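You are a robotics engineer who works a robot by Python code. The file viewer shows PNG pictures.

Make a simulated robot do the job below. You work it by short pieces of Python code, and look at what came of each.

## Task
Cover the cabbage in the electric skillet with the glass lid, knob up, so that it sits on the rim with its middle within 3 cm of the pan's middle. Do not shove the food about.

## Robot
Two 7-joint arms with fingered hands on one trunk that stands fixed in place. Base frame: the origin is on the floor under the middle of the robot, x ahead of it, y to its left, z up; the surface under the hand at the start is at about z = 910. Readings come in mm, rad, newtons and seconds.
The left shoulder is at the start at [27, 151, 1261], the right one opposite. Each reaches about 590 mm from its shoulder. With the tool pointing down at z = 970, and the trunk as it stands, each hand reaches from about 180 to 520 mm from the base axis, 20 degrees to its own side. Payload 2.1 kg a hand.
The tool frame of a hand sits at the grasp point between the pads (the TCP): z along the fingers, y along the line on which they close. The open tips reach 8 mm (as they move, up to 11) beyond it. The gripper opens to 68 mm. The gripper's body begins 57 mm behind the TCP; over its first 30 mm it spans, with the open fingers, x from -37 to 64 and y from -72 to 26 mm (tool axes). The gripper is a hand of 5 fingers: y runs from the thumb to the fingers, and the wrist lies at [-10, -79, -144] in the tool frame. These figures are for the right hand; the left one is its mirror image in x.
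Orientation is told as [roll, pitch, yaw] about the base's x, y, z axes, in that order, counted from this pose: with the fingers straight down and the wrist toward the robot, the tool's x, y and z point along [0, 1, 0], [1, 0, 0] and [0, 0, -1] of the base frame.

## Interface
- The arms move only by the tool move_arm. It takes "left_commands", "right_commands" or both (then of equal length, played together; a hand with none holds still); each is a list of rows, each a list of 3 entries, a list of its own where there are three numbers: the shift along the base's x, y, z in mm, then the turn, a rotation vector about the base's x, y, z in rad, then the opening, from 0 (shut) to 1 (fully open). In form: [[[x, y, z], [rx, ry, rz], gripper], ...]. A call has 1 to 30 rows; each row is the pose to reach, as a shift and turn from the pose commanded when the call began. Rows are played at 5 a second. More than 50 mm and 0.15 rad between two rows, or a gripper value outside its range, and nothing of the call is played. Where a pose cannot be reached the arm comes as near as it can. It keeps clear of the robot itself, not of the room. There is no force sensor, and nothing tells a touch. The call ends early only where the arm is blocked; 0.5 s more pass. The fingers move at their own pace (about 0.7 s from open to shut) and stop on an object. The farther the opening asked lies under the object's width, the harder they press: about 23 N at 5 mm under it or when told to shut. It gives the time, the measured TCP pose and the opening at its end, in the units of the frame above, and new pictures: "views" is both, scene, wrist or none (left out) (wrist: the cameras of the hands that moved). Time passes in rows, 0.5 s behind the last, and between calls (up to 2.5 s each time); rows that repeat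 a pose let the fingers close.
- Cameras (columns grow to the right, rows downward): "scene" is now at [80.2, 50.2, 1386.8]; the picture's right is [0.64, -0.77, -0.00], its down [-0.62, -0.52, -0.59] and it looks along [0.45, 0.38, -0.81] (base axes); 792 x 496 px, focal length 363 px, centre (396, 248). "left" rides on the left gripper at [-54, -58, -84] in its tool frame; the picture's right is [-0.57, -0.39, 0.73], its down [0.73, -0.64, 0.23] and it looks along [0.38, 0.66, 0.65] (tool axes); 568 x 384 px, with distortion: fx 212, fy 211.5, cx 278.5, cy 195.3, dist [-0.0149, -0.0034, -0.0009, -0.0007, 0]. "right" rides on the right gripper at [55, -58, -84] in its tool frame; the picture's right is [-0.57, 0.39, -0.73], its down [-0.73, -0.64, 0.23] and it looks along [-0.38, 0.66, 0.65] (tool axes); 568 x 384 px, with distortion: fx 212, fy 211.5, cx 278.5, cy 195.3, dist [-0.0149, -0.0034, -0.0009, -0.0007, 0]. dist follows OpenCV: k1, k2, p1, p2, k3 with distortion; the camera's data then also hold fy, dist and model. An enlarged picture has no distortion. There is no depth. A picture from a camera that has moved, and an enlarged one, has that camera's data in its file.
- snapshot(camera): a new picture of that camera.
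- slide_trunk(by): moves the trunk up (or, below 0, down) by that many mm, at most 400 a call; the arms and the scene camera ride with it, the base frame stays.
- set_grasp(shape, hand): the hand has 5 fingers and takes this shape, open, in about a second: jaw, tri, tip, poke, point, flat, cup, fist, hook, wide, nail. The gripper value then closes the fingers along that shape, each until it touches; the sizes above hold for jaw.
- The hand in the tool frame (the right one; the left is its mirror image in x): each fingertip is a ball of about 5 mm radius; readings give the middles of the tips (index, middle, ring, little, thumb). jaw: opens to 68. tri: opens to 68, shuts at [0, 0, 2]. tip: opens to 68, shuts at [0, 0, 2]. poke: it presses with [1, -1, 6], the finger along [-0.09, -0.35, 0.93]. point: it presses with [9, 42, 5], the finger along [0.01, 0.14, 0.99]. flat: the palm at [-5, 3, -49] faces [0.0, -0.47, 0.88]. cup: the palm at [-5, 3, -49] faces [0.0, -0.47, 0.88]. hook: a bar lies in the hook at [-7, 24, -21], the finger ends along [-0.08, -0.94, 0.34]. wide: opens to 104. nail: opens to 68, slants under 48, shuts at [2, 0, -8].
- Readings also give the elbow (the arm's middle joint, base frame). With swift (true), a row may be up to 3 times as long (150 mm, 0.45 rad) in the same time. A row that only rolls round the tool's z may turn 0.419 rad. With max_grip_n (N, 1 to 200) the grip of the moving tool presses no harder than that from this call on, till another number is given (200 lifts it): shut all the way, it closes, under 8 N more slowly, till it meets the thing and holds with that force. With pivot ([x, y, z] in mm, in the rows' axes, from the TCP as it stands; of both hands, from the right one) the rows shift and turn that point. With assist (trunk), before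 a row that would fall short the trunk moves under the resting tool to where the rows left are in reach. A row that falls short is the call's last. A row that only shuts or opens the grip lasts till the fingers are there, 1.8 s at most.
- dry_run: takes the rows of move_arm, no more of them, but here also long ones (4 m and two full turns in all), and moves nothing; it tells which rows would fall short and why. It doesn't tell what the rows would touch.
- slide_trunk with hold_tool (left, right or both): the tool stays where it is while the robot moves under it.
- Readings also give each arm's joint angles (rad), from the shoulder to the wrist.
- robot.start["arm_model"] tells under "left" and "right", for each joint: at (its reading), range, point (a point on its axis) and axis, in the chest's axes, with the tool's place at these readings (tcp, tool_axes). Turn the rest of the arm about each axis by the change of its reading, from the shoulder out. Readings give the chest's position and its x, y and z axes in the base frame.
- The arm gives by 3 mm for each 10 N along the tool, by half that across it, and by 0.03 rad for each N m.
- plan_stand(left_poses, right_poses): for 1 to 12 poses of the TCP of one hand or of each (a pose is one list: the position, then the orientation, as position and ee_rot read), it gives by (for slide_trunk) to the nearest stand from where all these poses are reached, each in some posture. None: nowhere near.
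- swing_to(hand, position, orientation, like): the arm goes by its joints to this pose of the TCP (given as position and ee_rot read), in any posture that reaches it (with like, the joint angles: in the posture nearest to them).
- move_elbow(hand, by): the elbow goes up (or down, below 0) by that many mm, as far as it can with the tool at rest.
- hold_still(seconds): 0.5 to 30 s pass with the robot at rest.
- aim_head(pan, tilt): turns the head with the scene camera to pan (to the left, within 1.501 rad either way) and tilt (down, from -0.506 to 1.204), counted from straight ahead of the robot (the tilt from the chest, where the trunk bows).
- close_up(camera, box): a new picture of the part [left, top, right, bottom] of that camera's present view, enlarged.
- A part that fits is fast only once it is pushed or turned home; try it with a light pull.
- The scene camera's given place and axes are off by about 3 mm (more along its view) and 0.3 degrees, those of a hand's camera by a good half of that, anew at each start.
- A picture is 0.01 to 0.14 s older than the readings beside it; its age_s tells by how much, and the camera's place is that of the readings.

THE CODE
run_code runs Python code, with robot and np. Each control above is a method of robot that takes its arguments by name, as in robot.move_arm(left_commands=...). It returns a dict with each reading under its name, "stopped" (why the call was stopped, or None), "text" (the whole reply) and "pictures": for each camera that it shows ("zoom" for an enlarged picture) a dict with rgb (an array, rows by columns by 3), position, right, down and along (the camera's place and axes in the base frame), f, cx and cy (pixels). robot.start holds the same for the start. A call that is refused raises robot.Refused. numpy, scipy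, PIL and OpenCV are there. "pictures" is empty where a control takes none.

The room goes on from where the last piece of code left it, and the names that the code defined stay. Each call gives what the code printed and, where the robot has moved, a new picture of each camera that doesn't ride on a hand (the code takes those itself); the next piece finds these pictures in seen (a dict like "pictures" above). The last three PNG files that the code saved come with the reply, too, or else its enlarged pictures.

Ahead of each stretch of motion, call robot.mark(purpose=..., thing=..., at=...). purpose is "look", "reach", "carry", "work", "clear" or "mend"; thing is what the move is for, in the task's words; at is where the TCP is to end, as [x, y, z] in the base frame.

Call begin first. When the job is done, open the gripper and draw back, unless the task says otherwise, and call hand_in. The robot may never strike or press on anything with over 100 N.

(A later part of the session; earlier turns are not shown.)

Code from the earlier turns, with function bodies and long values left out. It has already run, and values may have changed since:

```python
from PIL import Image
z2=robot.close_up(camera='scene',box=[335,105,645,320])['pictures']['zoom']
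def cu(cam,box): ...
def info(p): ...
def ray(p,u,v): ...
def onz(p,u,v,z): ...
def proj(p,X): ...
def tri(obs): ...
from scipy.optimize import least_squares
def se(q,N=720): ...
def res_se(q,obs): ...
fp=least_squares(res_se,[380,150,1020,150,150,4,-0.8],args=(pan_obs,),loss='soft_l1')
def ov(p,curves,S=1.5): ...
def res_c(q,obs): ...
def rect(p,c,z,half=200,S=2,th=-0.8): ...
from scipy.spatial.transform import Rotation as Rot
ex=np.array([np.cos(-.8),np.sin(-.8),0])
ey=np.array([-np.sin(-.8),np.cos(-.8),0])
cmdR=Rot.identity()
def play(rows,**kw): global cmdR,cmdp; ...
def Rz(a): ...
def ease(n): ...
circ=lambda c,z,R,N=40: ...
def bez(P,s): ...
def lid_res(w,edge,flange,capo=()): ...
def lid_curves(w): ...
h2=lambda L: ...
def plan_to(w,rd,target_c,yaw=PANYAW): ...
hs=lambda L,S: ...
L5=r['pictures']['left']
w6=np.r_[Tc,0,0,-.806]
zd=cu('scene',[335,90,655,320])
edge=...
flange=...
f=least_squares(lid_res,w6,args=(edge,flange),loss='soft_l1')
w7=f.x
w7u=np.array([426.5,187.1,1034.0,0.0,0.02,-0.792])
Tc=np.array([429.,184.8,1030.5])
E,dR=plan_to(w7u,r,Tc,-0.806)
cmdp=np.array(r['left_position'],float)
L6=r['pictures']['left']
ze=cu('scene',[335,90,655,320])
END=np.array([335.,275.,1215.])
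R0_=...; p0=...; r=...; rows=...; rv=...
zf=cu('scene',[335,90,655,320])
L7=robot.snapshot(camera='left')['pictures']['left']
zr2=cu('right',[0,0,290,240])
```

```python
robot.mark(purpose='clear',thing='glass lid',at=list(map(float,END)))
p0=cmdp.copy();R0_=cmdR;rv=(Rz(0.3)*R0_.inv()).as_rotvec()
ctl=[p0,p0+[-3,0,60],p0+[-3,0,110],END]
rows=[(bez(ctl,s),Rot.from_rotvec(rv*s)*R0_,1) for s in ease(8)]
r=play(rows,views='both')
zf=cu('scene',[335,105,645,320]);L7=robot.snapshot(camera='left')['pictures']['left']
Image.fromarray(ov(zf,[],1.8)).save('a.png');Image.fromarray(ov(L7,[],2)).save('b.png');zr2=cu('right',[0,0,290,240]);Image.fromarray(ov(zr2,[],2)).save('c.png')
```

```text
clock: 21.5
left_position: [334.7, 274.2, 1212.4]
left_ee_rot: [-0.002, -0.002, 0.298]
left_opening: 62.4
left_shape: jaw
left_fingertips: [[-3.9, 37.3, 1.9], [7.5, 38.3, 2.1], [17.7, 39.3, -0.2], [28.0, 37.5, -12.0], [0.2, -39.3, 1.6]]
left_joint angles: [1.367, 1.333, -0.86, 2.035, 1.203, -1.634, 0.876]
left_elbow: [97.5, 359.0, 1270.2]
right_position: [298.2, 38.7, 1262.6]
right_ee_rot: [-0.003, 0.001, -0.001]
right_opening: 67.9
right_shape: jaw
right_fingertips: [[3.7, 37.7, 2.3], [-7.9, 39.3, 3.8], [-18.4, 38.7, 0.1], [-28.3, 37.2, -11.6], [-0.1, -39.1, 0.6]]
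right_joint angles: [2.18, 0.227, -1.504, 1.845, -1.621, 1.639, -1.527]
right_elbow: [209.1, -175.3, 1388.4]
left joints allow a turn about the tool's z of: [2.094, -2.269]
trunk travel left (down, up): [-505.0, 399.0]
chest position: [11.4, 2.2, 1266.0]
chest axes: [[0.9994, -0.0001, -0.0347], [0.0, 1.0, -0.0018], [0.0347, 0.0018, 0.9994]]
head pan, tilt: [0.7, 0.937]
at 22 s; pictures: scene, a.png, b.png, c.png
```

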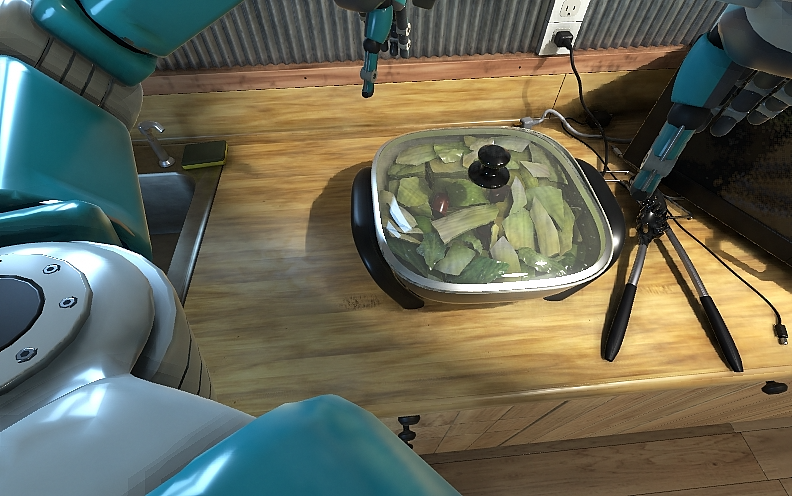

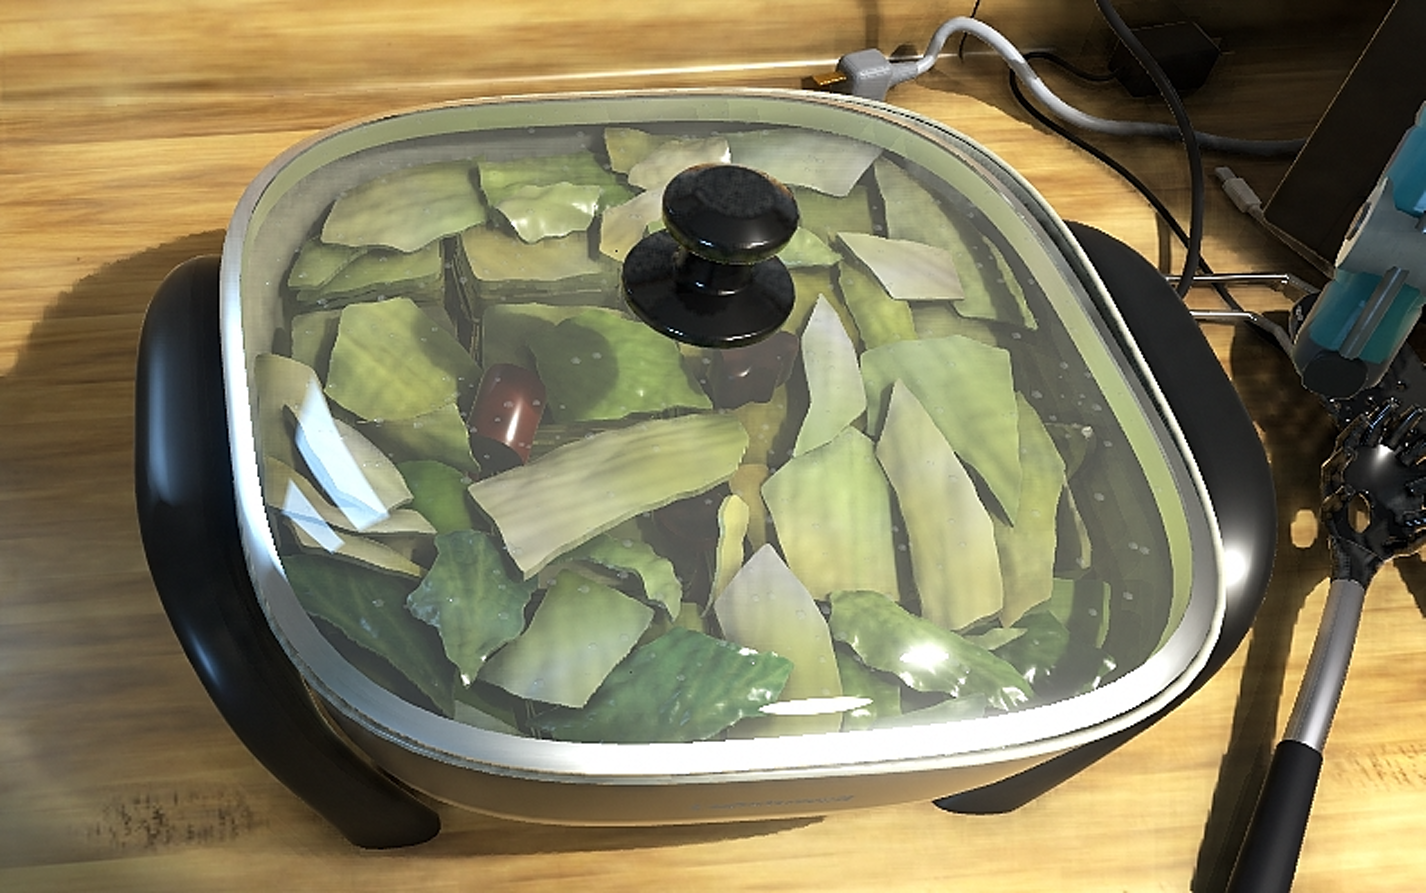

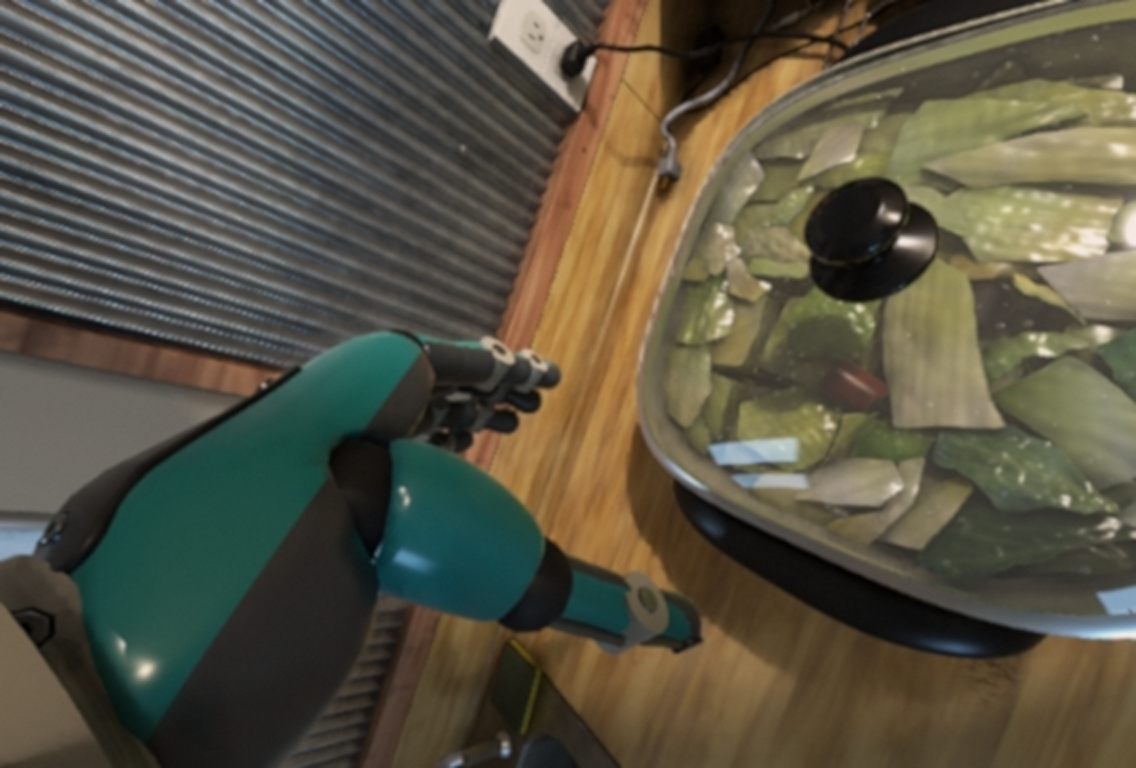

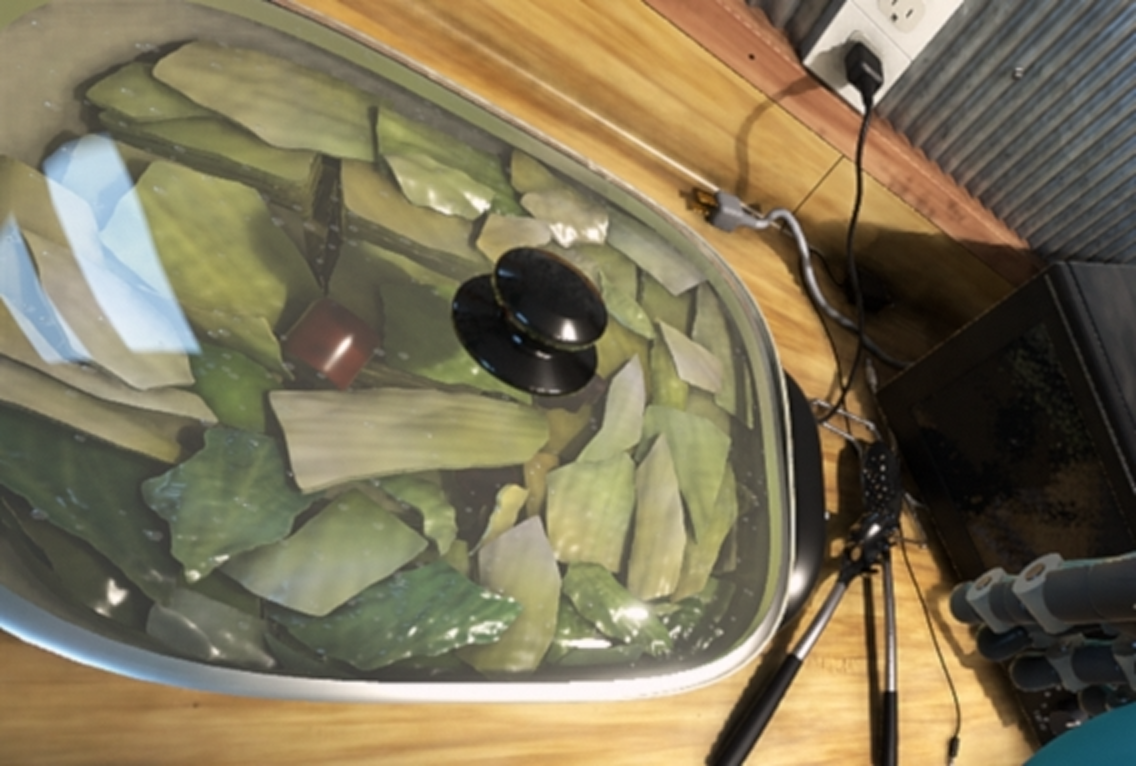

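```python
edge=[(zf,hs([(222,250),(240,200),(280,155),(350,122),(450,100),(570,92),(700,90),(820,96),(900,114),(970,150),(1030,205),(1090,290),(1150,400),(1200,510),(1216,580),(1205,635),(1165,685),(1090,725),(980,753),(850,768),(700,775),(580,774),(470,763),(380,732),(310,680),(265,605),(240,520),(226,400)],1.8)),
(L7,h2([(1040,8),(940,38),(850,65),(780,102),(730,150),(690,215),(660,290),(640,370),(643,435),(680,485),(760,532),(880,585),(980,620),(1060,637)]))]
flange=[(zf,hs([(623,280),(632,250),(660,232),(795,295),(785,325),(755,343),(715,347),(670,338),(637,313)],1.8)),
(L7,h2([(810,270),(825,292),(860,301),(900,290),(930,265),(939,238),(930,213)])),
(zr2,h2([(453,310),(463,283),(485,274),(462,345),(495,378),(545,395),(580,388),(597,367)]))]
capo=[(zf,hs([(662,205),(675,177),(720,163),(770,174),(798,205),(793,240),(765,262),(720,264),(680,243)],1.8)),
(L7,h2([(805,235),(818,203),(850,182),(880,177),(903,192),(908,215),(890,247),(850,266),(818,260)])),
(zr2,h2([(494,275),(505,253),(530,247),(570,262),(600,295),(607,325),(590,347),(555,348),(515,323)]))]
f=least_squares(lid_res,w7,args=(edge,flange,capo),loss='soft_l1');w8=f.x
print(np.round(w8,3),np.round(f.fun.std(),2),'tilt deg',np.degrees(np.hypot(*w8[3:5])),'offset',w8[:2]-[429,185.1])
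for i in (0,1):
    g=least_squares(lid_res,w8,args=([edge[i]],[flange[i]],[capo[i]]),loss='soft_l1');print(np.round(g.x,3))
Image.fromarray(np.hstack([rect(p,fp.x[:2],1020) for p in (z2,zf)])).save('a.png')
Image.fromarray(cu('scene',[350,200,480,300])['rgb']).save('b.png')
Image.fromarray(ov(cu('left',[310,190,568,345]),[],2)).save('c.png')
```

```text
[ 426.493  185.321 1034.333    0.012    0.016   -0.78 ] 1.22 tilt deg 1.1756074246955939 offset [-2.50709041  0.22132706]
[ 427.222  186.375 1033.821    0.012    0.015   -0.782]
[ 426.186  184.536 1034.9      0.001    0.025   -0.774]
at 22 s; pictures: a.png, b.png, c.png
```

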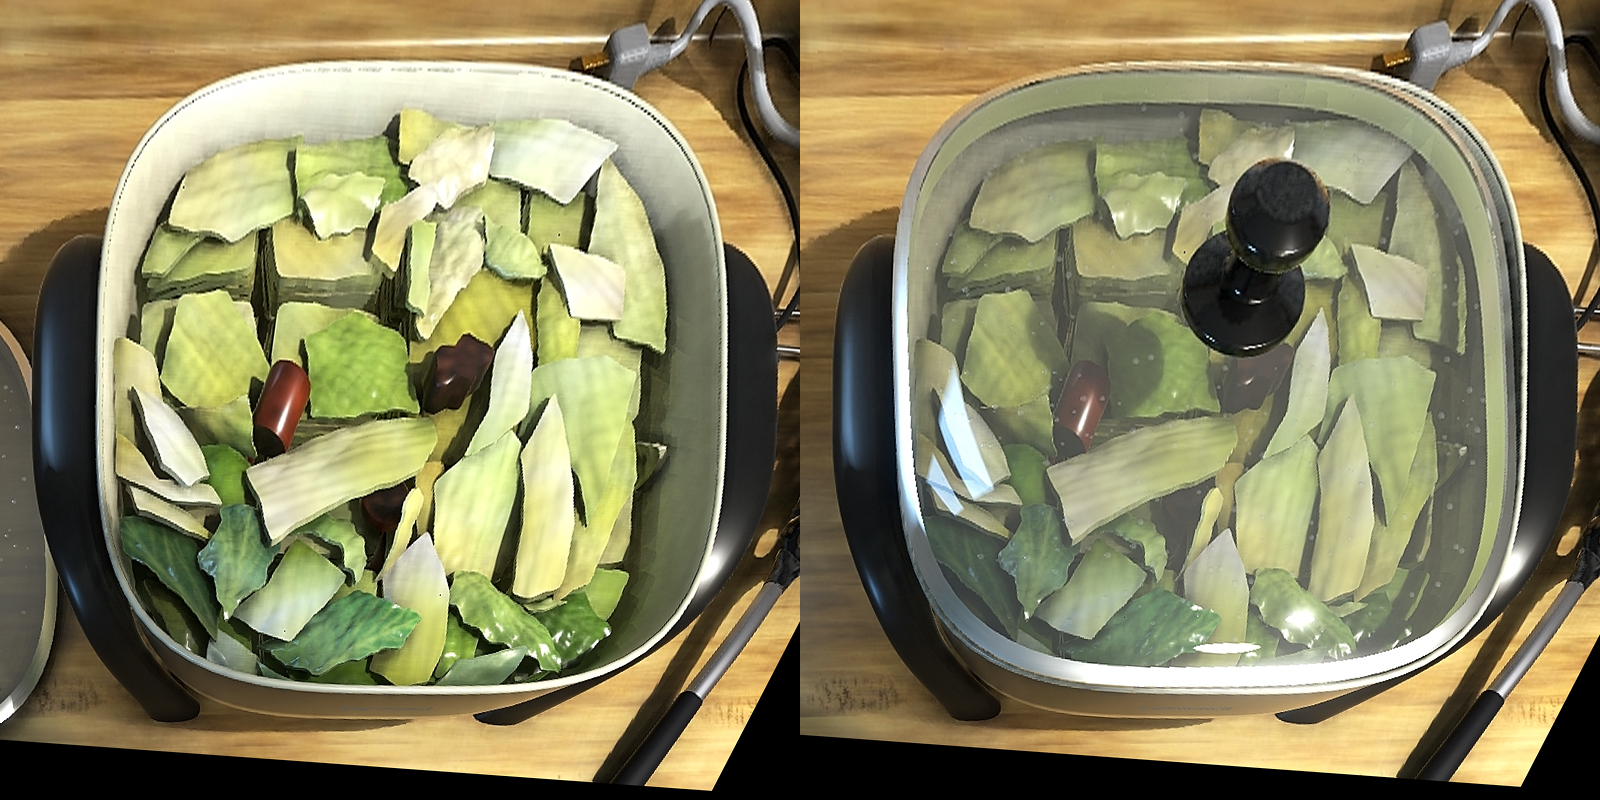

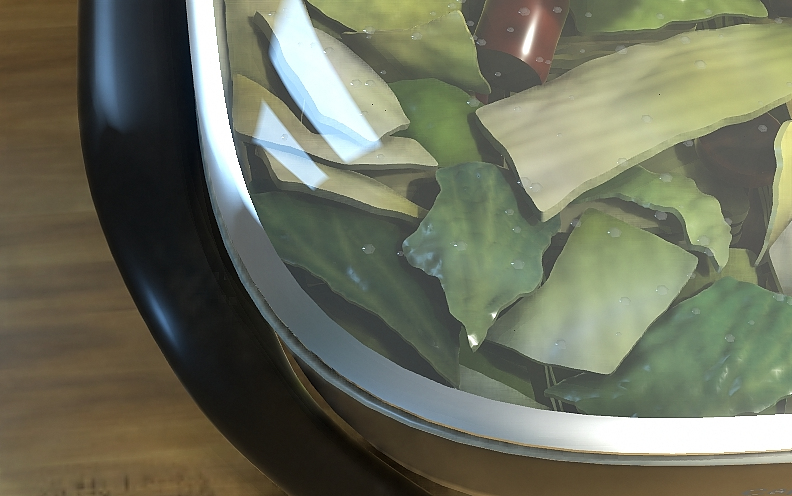

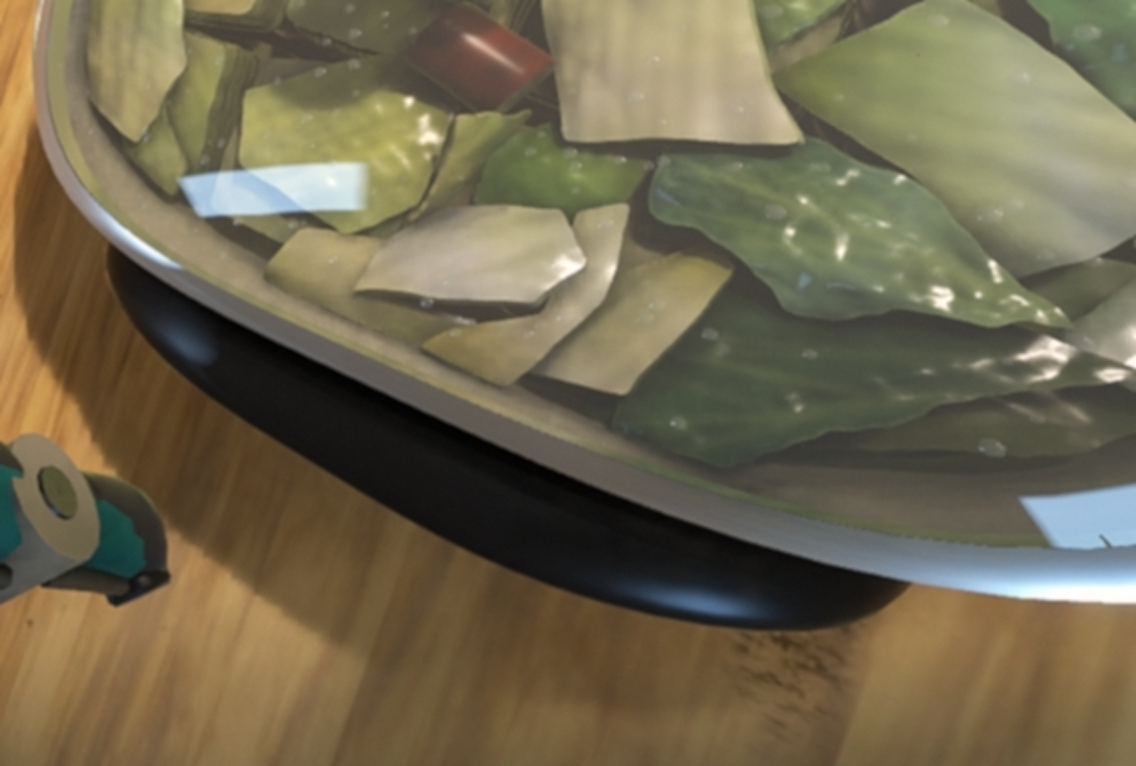

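Request:
hand_in()

```text
Handed in.
```

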